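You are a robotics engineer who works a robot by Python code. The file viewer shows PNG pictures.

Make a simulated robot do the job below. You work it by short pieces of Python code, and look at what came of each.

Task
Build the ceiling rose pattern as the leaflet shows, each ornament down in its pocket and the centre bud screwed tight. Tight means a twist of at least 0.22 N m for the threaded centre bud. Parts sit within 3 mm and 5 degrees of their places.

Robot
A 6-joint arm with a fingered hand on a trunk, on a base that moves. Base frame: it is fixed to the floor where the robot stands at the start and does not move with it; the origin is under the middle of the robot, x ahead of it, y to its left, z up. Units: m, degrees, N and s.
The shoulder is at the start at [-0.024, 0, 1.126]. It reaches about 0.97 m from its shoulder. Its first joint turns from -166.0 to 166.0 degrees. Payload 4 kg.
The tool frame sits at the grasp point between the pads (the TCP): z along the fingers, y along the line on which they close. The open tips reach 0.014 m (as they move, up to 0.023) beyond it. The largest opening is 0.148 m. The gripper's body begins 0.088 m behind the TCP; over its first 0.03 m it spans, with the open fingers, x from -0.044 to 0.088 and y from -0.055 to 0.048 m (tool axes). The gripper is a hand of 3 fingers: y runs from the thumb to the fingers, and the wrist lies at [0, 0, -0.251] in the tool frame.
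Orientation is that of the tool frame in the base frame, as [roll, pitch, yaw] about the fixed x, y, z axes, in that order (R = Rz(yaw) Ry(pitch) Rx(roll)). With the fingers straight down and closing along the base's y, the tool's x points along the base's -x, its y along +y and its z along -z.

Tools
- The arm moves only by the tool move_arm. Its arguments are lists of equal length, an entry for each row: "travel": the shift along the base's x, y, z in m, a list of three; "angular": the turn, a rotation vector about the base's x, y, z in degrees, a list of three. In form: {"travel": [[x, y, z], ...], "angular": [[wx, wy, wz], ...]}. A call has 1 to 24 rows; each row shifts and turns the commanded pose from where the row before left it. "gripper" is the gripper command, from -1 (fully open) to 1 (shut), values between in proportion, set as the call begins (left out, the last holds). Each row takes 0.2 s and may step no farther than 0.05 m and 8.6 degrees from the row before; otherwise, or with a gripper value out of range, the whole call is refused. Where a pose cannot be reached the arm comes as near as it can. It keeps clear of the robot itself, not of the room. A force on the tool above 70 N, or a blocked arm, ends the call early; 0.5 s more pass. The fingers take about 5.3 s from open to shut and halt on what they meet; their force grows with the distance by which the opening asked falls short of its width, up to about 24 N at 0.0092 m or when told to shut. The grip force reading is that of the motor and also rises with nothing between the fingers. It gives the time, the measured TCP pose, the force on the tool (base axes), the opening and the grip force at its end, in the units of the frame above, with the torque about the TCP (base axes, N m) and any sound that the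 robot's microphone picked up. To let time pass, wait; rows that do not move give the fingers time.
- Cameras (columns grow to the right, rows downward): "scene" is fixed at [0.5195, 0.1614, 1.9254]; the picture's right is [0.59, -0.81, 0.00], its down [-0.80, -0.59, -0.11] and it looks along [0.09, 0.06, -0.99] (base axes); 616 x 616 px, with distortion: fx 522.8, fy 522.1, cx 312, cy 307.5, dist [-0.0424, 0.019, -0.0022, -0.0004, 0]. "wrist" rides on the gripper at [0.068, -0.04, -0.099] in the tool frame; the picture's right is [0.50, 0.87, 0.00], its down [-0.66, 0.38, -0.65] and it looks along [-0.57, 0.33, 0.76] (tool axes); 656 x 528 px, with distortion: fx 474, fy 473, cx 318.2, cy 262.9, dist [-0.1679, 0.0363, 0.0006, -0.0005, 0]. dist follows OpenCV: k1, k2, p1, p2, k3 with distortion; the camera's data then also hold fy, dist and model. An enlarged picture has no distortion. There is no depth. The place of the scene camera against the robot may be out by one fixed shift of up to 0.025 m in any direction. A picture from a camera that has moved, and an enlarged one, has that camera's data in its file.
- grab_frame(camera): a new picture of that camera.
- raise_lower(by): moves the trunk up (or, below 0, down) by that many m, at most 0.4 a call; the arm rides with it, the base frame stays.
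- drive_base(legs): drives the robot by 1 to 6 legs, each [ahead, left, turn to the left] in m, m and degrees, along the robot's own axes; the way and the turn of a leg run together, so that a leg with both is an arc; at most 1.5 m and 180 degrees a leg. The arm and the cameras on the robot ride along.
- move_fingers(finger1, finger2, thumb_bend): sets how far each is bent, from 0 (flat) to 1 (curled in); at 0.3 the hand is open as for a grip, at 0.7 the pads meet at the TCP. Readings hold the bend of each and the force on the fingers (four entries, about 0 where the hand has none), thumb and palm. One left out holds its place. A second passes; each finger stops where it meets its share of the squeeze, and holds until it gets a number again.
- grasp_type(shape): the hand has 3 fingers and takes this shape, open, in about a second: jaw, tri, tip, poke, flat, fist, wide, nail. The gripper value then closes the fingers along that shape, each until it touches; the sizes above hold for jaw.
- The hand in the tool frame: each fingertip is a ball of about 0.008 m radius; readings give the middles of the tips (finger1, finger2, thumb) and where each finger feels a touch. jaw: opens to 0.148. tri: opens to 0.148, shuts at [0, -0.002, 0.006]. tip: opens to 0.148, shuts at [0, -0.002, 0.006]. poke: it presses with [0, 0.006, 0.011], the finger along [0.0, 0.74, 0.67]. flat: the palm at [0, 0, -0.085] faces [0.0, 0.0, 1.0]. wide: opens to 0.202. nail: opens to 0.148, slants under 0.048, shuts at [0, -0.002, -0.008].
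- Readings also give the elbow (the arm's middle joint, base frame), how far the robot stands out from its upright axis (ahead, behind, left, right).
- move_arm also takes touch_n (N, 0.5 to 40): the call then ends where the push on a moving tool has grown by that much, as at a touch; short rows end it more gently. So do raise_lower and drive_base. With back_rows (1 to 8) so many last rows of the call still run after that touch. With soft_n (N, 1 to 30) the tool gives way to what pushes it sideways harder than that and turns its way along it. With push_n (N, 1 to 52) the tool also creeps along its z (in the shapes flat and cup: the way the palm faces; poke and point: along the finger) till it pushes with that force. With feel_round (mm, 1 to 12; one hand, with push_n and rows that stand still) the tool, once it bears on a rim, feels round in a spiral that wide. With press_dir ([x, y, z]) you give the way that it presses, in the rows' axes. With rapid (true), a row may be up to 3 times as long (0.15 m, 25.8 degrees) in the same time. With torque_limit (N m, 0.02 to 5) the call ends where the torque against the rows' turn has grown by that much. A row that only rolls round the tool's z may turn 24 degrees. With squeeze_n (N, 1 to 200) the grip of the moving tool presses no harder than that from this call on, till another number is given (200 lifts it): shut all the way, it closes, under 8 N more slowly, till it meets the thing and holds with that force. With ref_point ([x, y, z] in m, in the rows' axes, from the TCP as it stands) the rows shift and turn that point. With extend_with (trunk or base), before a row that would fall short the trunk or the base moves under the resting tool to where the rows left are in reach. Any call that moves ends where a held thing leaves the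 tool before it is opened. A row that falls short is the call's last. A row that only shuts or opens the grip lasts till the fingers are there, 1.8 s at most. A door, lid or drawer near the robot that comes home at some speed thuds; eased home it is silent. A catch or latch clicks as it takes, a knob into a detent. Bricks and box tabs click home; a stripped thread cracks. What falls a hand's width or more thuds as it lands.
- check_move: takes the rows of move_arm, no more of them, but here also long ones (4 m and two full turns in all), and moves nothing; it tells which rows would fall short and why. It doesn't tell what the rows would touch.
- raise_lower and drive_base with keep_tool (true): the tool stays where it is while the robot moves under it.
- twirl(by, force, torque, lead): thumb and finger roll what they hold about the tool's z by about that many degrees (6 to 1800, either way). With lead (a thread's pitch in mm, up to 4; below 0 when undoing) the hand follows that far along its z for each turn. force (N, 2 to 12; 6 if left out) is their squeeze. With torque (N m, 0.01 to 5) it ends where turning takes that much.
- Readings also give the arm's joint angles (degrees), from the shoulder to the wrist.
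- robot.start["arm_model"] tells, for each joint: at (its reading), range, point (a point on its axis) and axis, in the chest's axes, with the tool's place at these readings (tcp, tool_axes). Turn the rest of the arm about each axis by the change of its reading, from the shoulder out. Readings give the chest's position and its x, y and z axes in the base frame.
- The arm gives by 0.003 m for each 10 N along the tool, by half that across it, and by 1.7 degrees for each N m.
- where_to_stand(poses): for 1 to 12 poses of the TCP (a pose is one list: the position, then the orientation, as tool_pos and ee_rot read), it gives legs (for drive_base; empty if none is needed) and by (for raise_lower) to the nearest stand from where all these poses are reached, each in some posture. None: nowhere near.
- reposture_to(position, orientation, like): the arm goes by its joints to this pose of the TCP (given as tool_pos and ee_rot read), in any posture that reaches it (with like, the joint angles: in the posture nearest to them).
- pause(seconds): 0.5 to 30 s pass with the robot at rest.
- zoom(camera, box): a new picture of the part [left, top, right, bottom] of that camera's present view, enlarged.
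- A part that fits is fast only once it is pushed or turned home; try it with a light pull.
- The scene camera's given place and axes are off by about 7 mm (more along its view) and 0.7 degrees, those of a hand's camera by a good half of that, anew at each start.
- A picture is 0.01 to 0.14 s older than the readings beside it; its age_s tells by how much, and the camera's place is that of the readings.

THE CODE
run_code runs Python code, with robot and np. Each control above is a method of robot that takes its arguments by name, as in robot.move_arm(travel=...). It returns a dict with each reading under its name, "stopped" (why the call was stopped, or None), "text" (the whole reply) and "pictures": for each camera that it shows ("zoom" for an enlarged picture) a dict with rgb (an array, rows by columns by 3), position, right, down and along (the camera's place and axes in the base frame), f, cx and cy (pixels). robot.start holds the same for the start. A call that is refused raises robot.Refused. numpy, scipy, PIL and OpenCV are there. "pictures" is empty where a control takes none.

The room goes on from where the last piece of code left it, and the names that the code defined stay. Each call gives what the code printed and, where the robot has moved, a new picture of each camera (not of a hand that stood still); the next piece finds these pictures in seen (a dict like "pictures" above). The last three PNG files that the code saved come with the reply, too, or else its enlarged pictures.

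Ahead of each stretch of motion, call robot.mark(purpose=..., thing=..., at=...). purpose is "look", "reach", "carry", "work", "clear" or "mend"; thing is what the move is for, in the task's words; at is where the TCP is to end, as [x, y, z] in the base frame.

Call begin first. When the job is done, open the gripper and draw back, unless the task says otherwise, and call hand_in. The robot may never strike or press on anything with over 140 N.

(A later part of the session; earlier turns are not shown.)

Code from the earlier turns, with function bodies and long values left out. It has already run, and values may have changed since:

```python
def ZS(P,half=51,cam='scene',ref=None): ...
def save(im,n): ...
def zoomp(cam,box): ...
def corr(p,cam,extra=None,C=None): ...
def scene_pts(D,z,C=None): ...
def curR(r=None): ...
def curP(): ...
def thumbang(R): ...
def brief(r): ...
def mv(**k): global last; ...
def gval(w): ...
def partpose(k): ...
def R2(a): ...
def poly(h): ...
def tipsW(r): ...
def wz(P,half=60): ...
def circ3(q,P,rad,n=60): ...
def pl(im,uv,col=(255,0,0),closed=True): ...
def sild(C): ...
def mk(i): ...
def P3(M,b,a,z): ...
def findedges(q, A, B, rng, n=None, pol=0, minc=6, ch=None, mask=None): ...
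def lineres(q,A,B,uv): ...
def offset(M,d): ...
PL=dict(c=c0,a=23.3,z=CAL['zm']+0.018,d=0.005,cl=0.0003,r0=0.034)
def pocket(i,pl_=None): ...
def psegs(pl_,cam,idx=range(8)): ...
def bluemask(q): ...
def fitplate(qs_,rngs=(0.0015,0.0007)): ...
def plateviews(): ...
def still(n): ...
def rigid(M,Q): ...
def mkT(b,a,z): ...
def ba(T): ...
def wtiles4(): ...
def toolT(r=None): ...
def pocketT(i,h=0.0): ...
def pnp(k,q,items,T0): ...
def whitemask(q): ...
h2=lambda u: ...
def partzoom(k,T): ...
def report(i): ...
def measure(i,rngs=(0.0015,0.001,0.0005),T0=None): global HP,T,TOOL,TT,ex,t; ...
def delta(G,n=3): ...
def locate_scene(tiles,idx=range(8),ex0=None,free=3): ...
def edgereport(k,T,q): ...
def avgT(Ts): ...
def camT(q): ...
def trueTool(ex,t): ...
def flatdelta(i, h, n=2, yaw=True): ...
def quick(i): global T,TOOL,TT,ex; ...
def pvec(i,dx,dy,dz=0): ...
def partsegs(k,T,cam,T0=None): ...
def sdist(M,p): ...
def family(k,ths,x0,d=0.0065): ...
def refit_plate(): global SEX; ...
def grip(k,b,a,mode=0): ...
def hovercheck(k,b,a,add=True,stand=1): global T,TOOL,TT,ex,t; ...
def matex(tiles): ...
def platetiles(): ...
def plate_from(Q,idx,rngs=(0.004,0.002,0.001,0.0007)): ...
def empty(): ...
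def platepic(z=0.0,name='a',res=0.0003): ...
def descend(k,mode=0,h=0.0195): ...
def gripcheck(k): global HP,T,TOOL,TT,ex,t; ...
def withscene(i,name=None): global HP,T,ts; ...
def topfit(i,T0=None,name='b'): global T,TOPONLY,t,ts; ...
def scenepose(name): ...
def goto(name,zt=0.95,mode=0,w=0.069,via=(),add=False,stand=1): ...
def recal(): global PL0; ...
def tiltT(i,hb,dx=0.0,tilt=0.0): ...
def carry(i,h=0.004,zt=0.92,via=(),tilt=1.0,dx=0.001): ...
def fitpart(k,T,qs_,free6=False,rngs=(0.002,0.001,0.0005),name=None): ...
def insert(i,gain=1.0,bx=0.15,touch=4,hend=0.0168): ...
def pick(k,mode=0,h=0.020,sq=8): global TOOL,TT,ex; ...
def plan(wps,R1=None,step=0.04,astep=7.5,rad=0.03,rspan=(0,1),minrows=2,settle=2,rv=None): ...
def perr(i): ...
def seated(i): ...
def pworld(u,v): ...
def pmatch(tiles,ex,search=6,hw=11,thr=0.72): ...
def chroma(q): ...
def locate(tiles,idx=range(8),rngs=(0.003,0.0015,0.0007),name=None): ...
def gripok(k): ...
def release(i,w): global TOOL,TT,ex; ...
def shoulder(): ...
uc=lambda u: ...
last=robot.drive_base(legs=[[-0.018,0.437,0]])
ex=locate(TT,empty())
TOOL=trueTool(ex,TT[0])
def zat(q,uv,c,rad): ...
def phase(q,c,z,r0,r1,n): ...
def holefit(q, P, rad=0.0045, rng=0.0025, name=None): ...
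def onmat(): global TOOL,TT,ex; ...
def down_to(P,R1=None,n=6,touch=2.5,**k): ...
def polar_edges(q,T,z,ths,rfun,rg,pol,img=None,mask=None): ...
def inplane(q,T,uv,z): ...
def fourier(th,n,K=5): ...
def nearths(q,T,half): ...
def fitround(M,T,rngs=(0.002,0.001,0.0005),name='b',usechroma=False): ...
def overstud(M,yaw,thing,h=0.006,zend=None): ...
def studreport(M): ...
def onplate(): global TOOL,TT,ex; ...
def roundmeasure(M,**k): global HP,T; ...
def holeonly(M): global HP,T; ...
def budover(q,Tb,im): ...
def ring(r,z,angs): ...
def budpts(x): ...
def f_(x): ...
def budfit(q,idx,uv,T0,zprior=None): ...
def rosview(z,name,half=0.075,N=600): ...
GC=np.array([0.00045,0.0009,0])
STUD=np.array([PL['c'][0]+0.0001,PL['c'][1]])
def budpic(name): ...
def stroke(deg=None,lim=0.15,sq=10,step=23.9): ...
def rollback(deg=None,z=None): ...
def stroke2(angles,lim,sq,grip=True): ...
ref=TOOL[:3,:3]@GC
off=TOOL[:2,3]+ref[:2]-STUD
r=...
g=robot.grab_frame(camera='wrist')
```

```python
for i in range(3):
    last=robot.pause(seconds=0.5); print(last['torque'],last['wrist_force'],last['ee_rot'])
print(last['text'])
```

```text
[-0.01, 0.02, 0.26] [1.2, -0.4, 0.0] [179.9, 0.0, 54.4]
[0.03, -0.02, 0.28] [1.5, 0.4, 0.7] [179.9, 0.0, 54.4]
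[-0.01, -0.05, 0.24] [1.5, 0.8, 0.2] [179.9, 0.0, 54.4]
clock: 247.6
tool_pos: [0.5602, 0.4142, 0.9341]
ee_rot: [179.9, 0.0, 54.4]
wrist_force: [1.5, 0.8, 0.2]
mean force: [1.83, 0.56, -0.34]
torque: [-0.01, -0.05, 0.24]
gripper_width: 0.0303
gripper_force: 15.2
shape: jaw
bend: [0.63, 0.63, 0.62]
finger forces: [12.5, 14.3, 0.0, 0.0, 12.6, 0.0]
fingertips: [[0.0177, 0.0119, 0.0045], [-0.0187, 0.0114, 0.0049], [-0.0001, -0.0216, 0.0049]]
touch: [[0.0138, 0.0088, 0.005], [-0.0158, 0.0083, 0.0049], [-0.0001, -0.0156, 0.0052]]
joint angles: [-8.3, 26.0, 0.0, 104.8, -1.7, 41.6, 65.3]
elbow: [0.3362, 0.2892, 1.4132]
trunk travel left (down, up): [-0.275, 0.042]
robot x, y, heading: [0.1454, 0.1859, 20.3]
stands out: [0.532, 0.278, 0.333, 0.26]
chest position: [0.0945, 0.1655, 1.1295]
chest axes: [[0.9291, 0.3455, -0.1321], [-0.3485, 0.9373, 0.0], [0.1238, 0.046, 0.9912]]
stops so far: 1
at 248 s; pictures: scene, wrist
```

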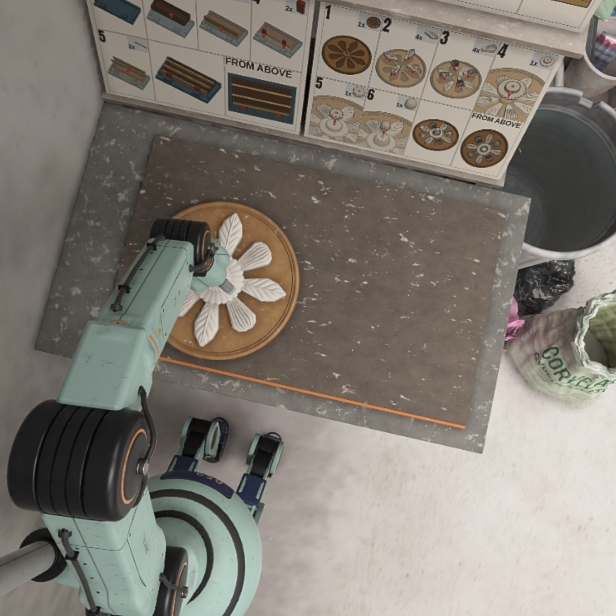

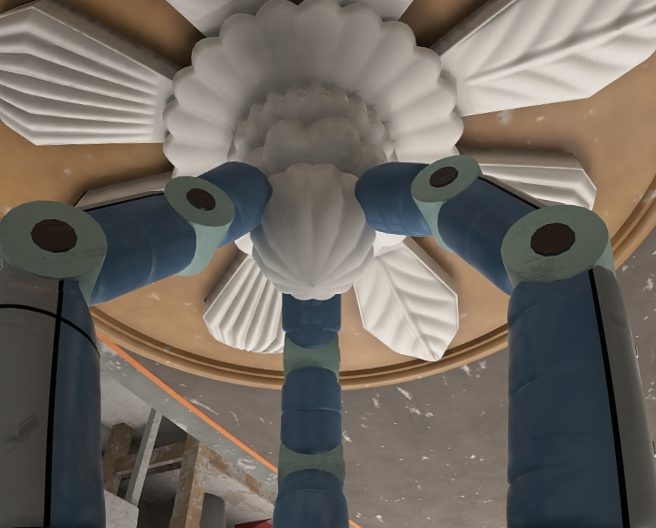

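```python
robot.mark(purpose='work',thing='centre bud',at=[0.5602,0.4142,0.9341])
qpre=zoomp('wrist',[200,140,424,320]); qpre=corr(qpre,'wrist',ex)
r=stroke2([1.0]*9,0.09,20,grip=False); qb_=budpic('b6')
save(np.hstack([rosview(PL['z']+0.022,'a'),rosview(PL['z']+0.042,'b')]),'ros')
```

```text
t 250.7 pos [0.5602, 0.4139, 0.9341] rot [179.9, -0.1, 45.7] F [-0.5, -0.7, -0.6] T [-0.02, -0.04, 0.3] w 0.0306 gf 20.4
  bend [0.63, 0.63, 0.62] ff [17.4, 17.8, 0.0, 0.0, 17.8, 0.0] tips [[0.0182, 0.0107, 0.0047], [-0.0183, 0.0108, 0.0057], [-0.0001, -0.0216, 0.0049]] q [-8.3, 26.0, 0.0, 104.8, -1.8, 41.6, 74.2] stop None
  > touch: [[0.0136, 0.0081, 0.005], [-0.0143, 0.0075, 0.0048], [0.0003, -0.0164, 0.0056]]
  > stops so far: 1
locate n 222 med 0.013 speck 22 0.045 mat 51 0.027 [-0.14  0.54  0.2  -0.03  1.37 -1.5 ]
TOOL [559.03 413.85 933.39] moved [ 0.3  -0.29 -0.  ]
at 251 s; pictures: scene, wrist, b6.png, ros.png
```

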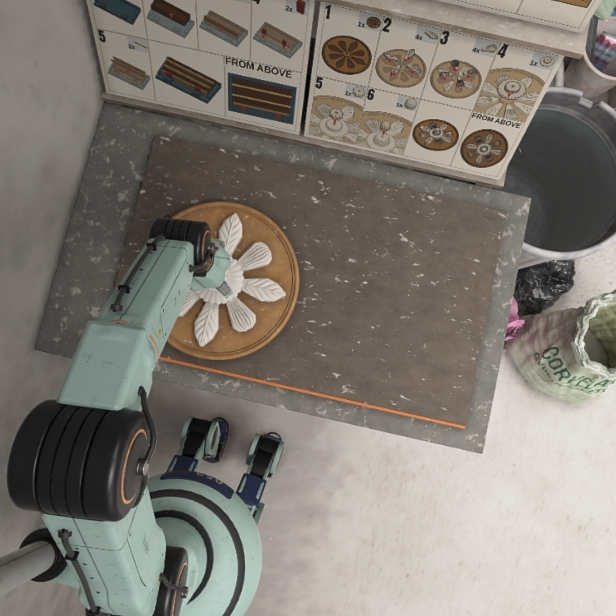

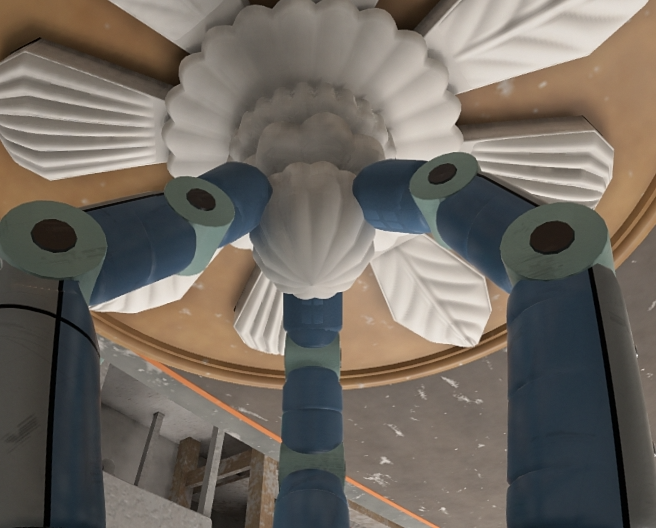

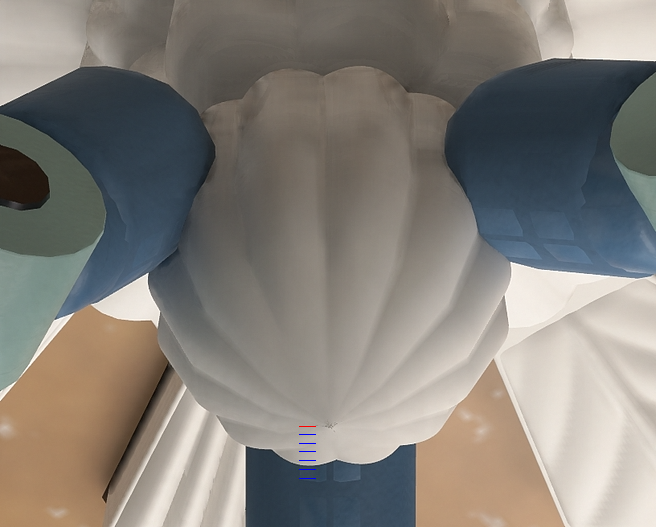

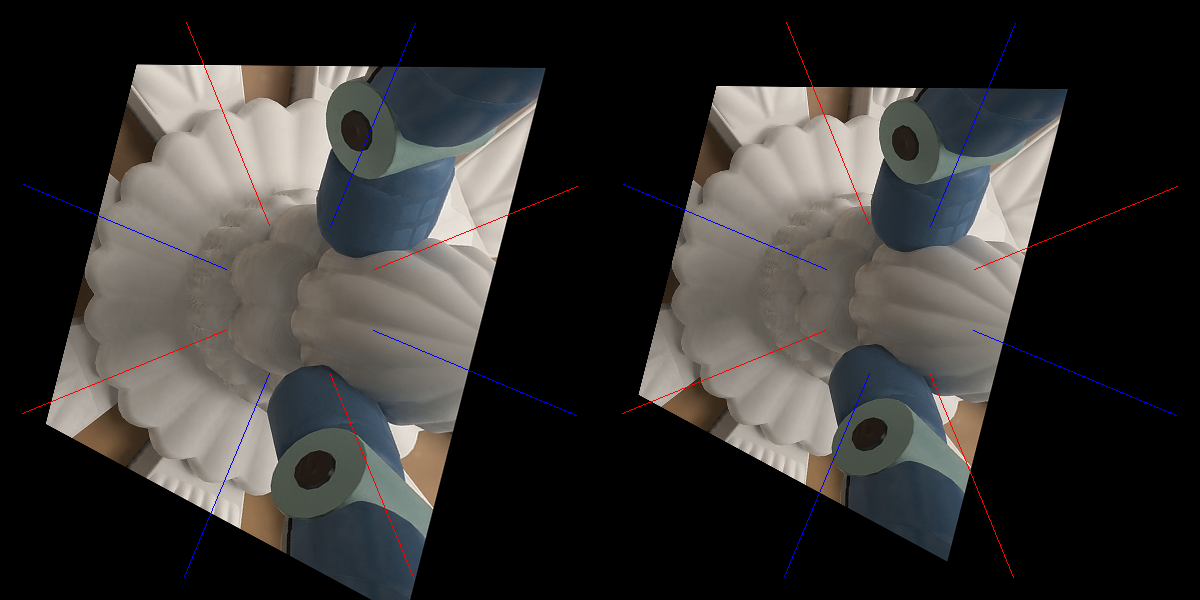

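```python
b=-np.array([np.cos(np.radians(28)),np.sin(np.radians(28)),0]); u=np.array([0,0,1.])
steps=[(0,0),(0,.008),(0,.016),(0,.022),(.004,.024),(.012,.022),(.02,.018),(.025,.012),(.026,.007),(.024,.003),(.016,0),(.008,0)]
tr=[(b*s+u*h).tolist() for s,h in steps]; an=[[0,0,0]]*len(tr)
end=np.array(last['tool_pos'])+np.sum(tr,0); print(end)
c=robot.check_move(travel=tr,angular=an); print(c['text'])
```

```text
[0.441  0.3505 1.0661]
every row is in reach
fingertips at the last pose, as now bent (base frame): [[0.46, 0.355, 1.061], [0.434, 0.33, 1.061], [0.424, 0.365, 1.061]]
at 251 s; pictures: scene, wrist
```

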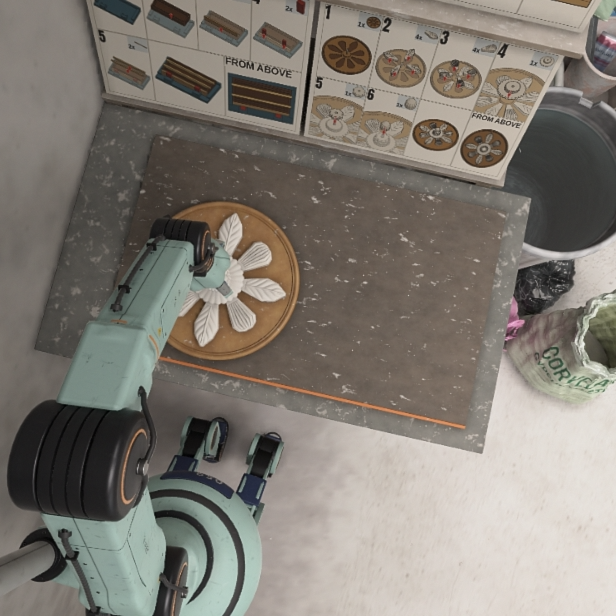

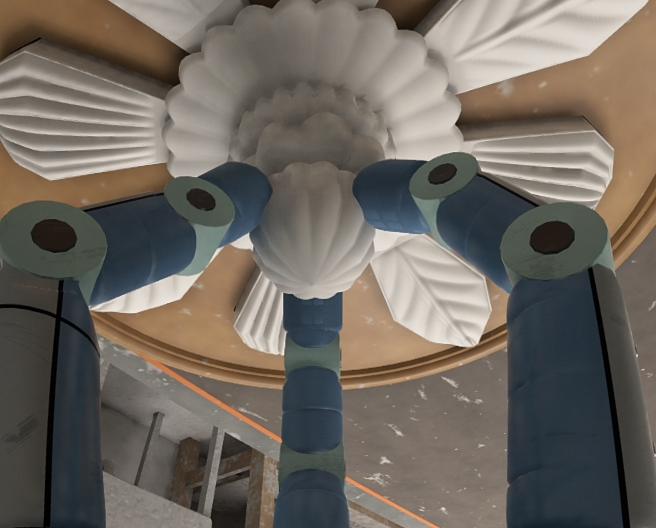

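```python
robot.mark(purpose='clear',thing='centre bud',at=[float(v) for v in end.round(4)])
r=mv(travel=tr,angular=an,gripper=-1)
PT=platetiles(); platepic(0.0107)
s1=ZS([0.559,0.4125,0.88],90); save(s1['rgb'],'final_scene')
q=zoomp('wrist',[260,190,656,509]); save(q['rgb'],'final_wrist')
```

```text
t 255.3 pos [0.4388, 0.351, 1.0656] rot [179.9, -0.1, 45.2] F [0.3, 0.2, -0.3] T [0.0, -0.01, 0.03] w 0.1479 gf 0.0
  bend [0.3, 0.3, 0.3] ff [0.0, 0.0, 0.1, 0.1, 0.0, 0.1] tips [[0.0714, 0.0405, 0.0065], [-0.071, 0.0411, 0.0063], [0.0005, -0.082, 0.0067]] q [-9.1, -3.4, 0.0, 123.6, -1.7, 52.3, 75.3] stop None
  > stops so far: 1
at 255 s; pictures: scene, wrist, a.png, final_scene.png, final_wrist.png
```

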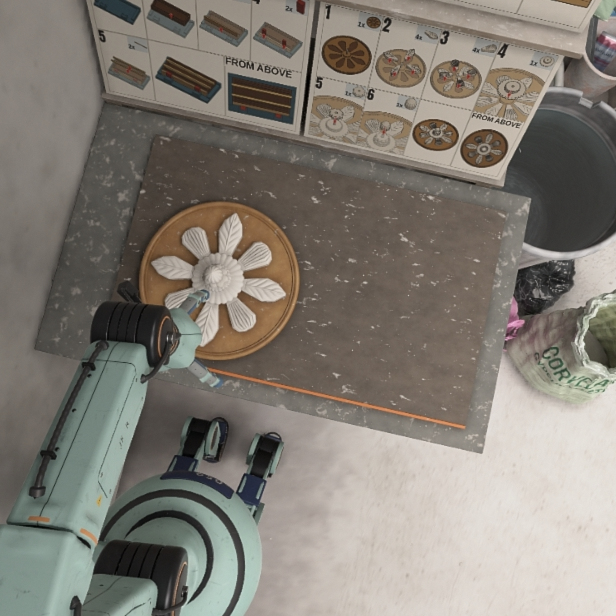

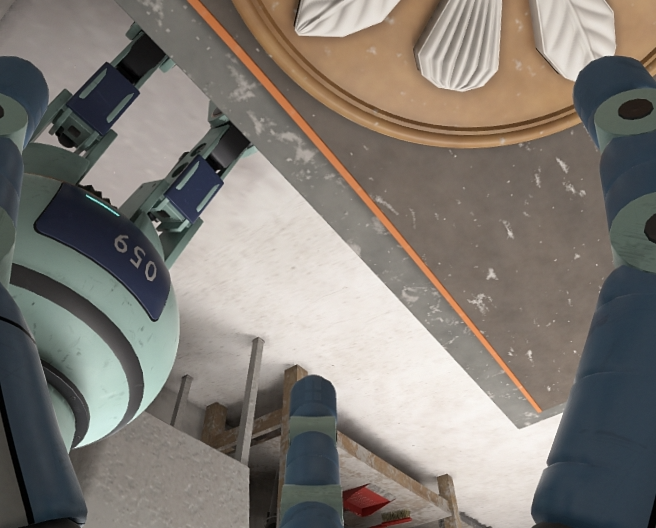

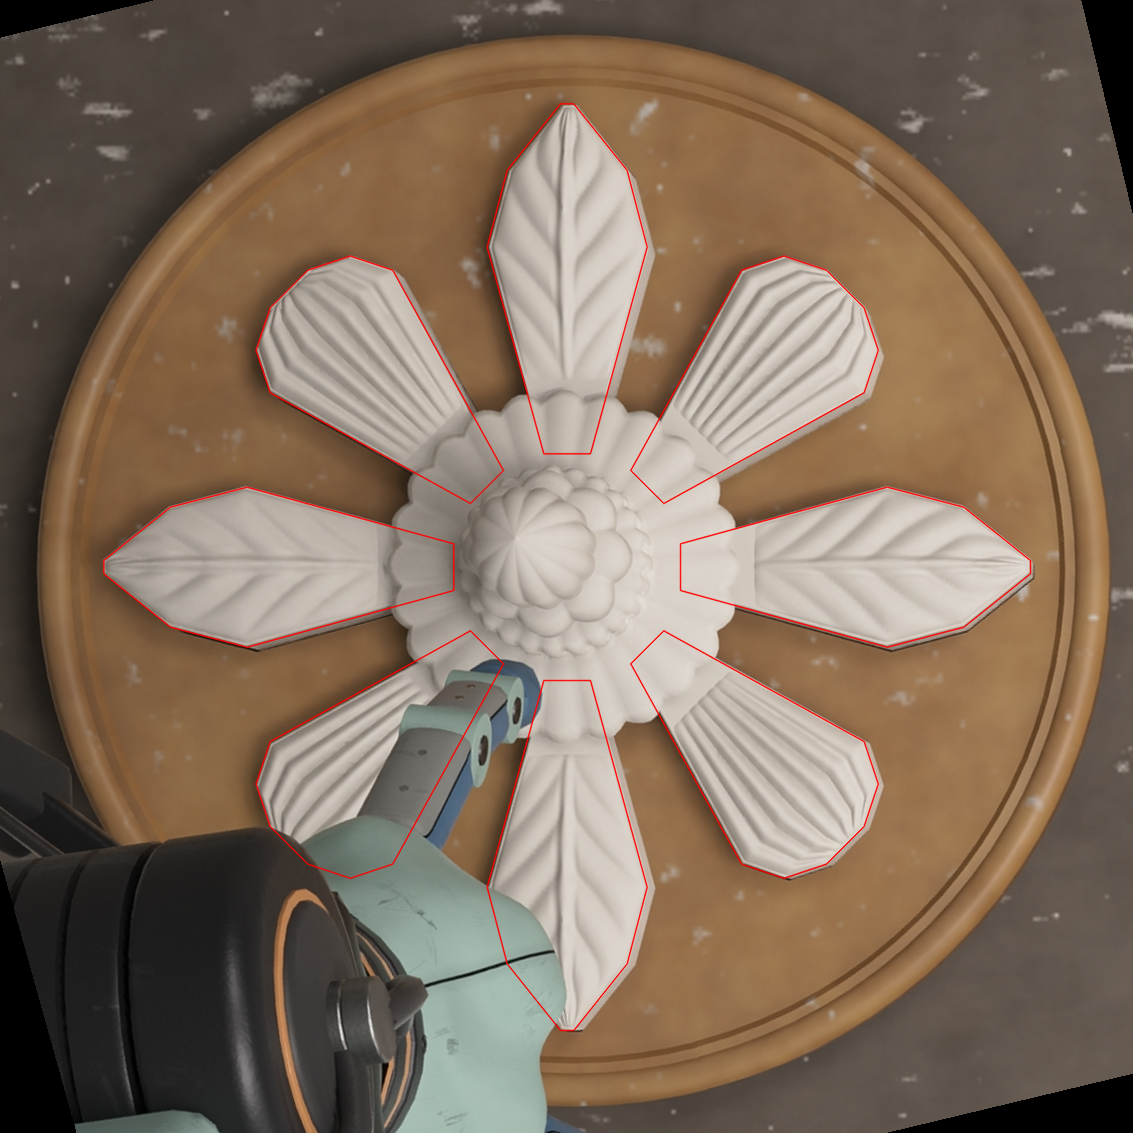

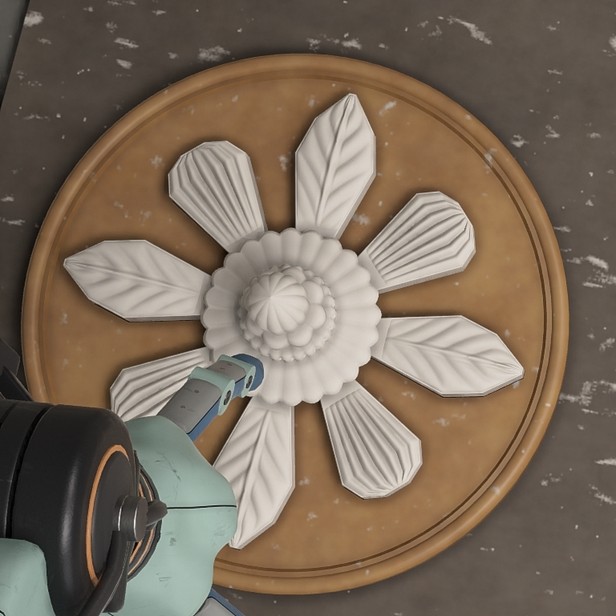

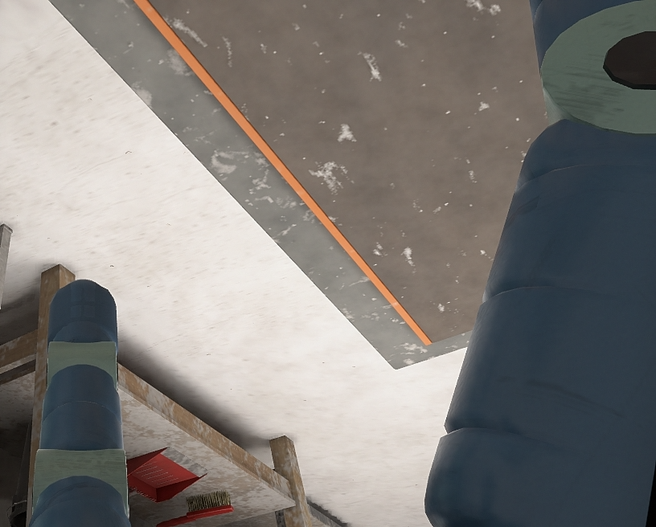

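```python
a=zoomp('scene',[405,85,525,205]); save(a['rgb'],'leaflet_end')
a=zoomp('scene',[300,0,550,250]); save(a['rgb'],'leaflet_all')
s1=ZS([0.559,0.4125,0.905],50); save(s1['rgb'],'final_centre')
```

```text
at 255 s; pictures: leaflet_end.png, leaflet_all.png, final_centre.png
```

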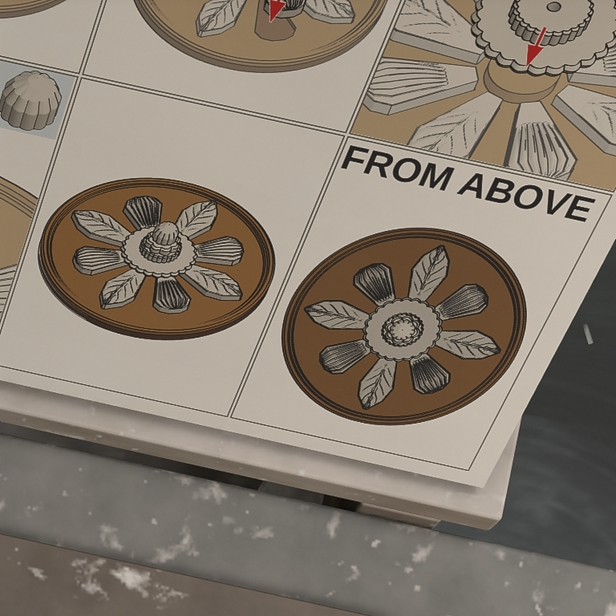

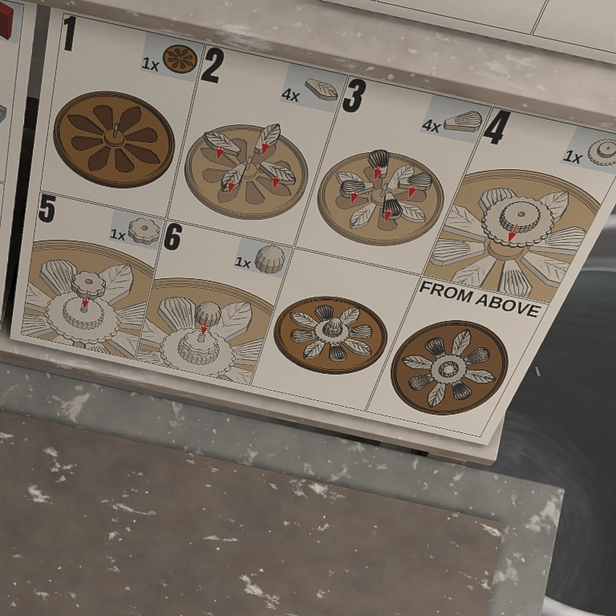

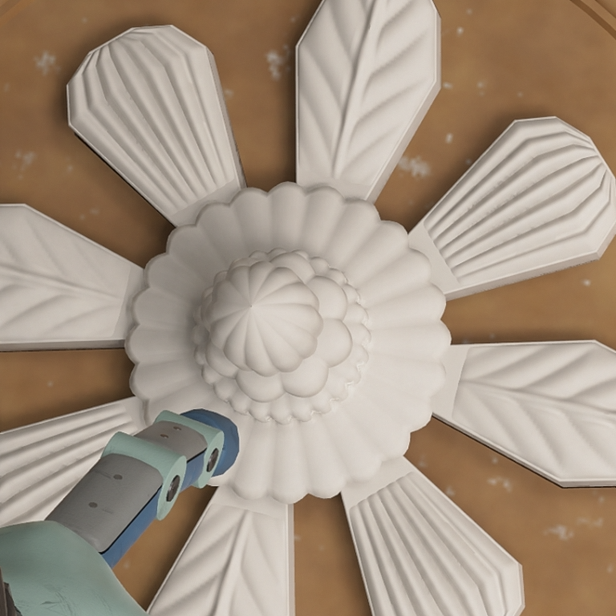

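Request:
hand_in()

```text
Handed in.
```

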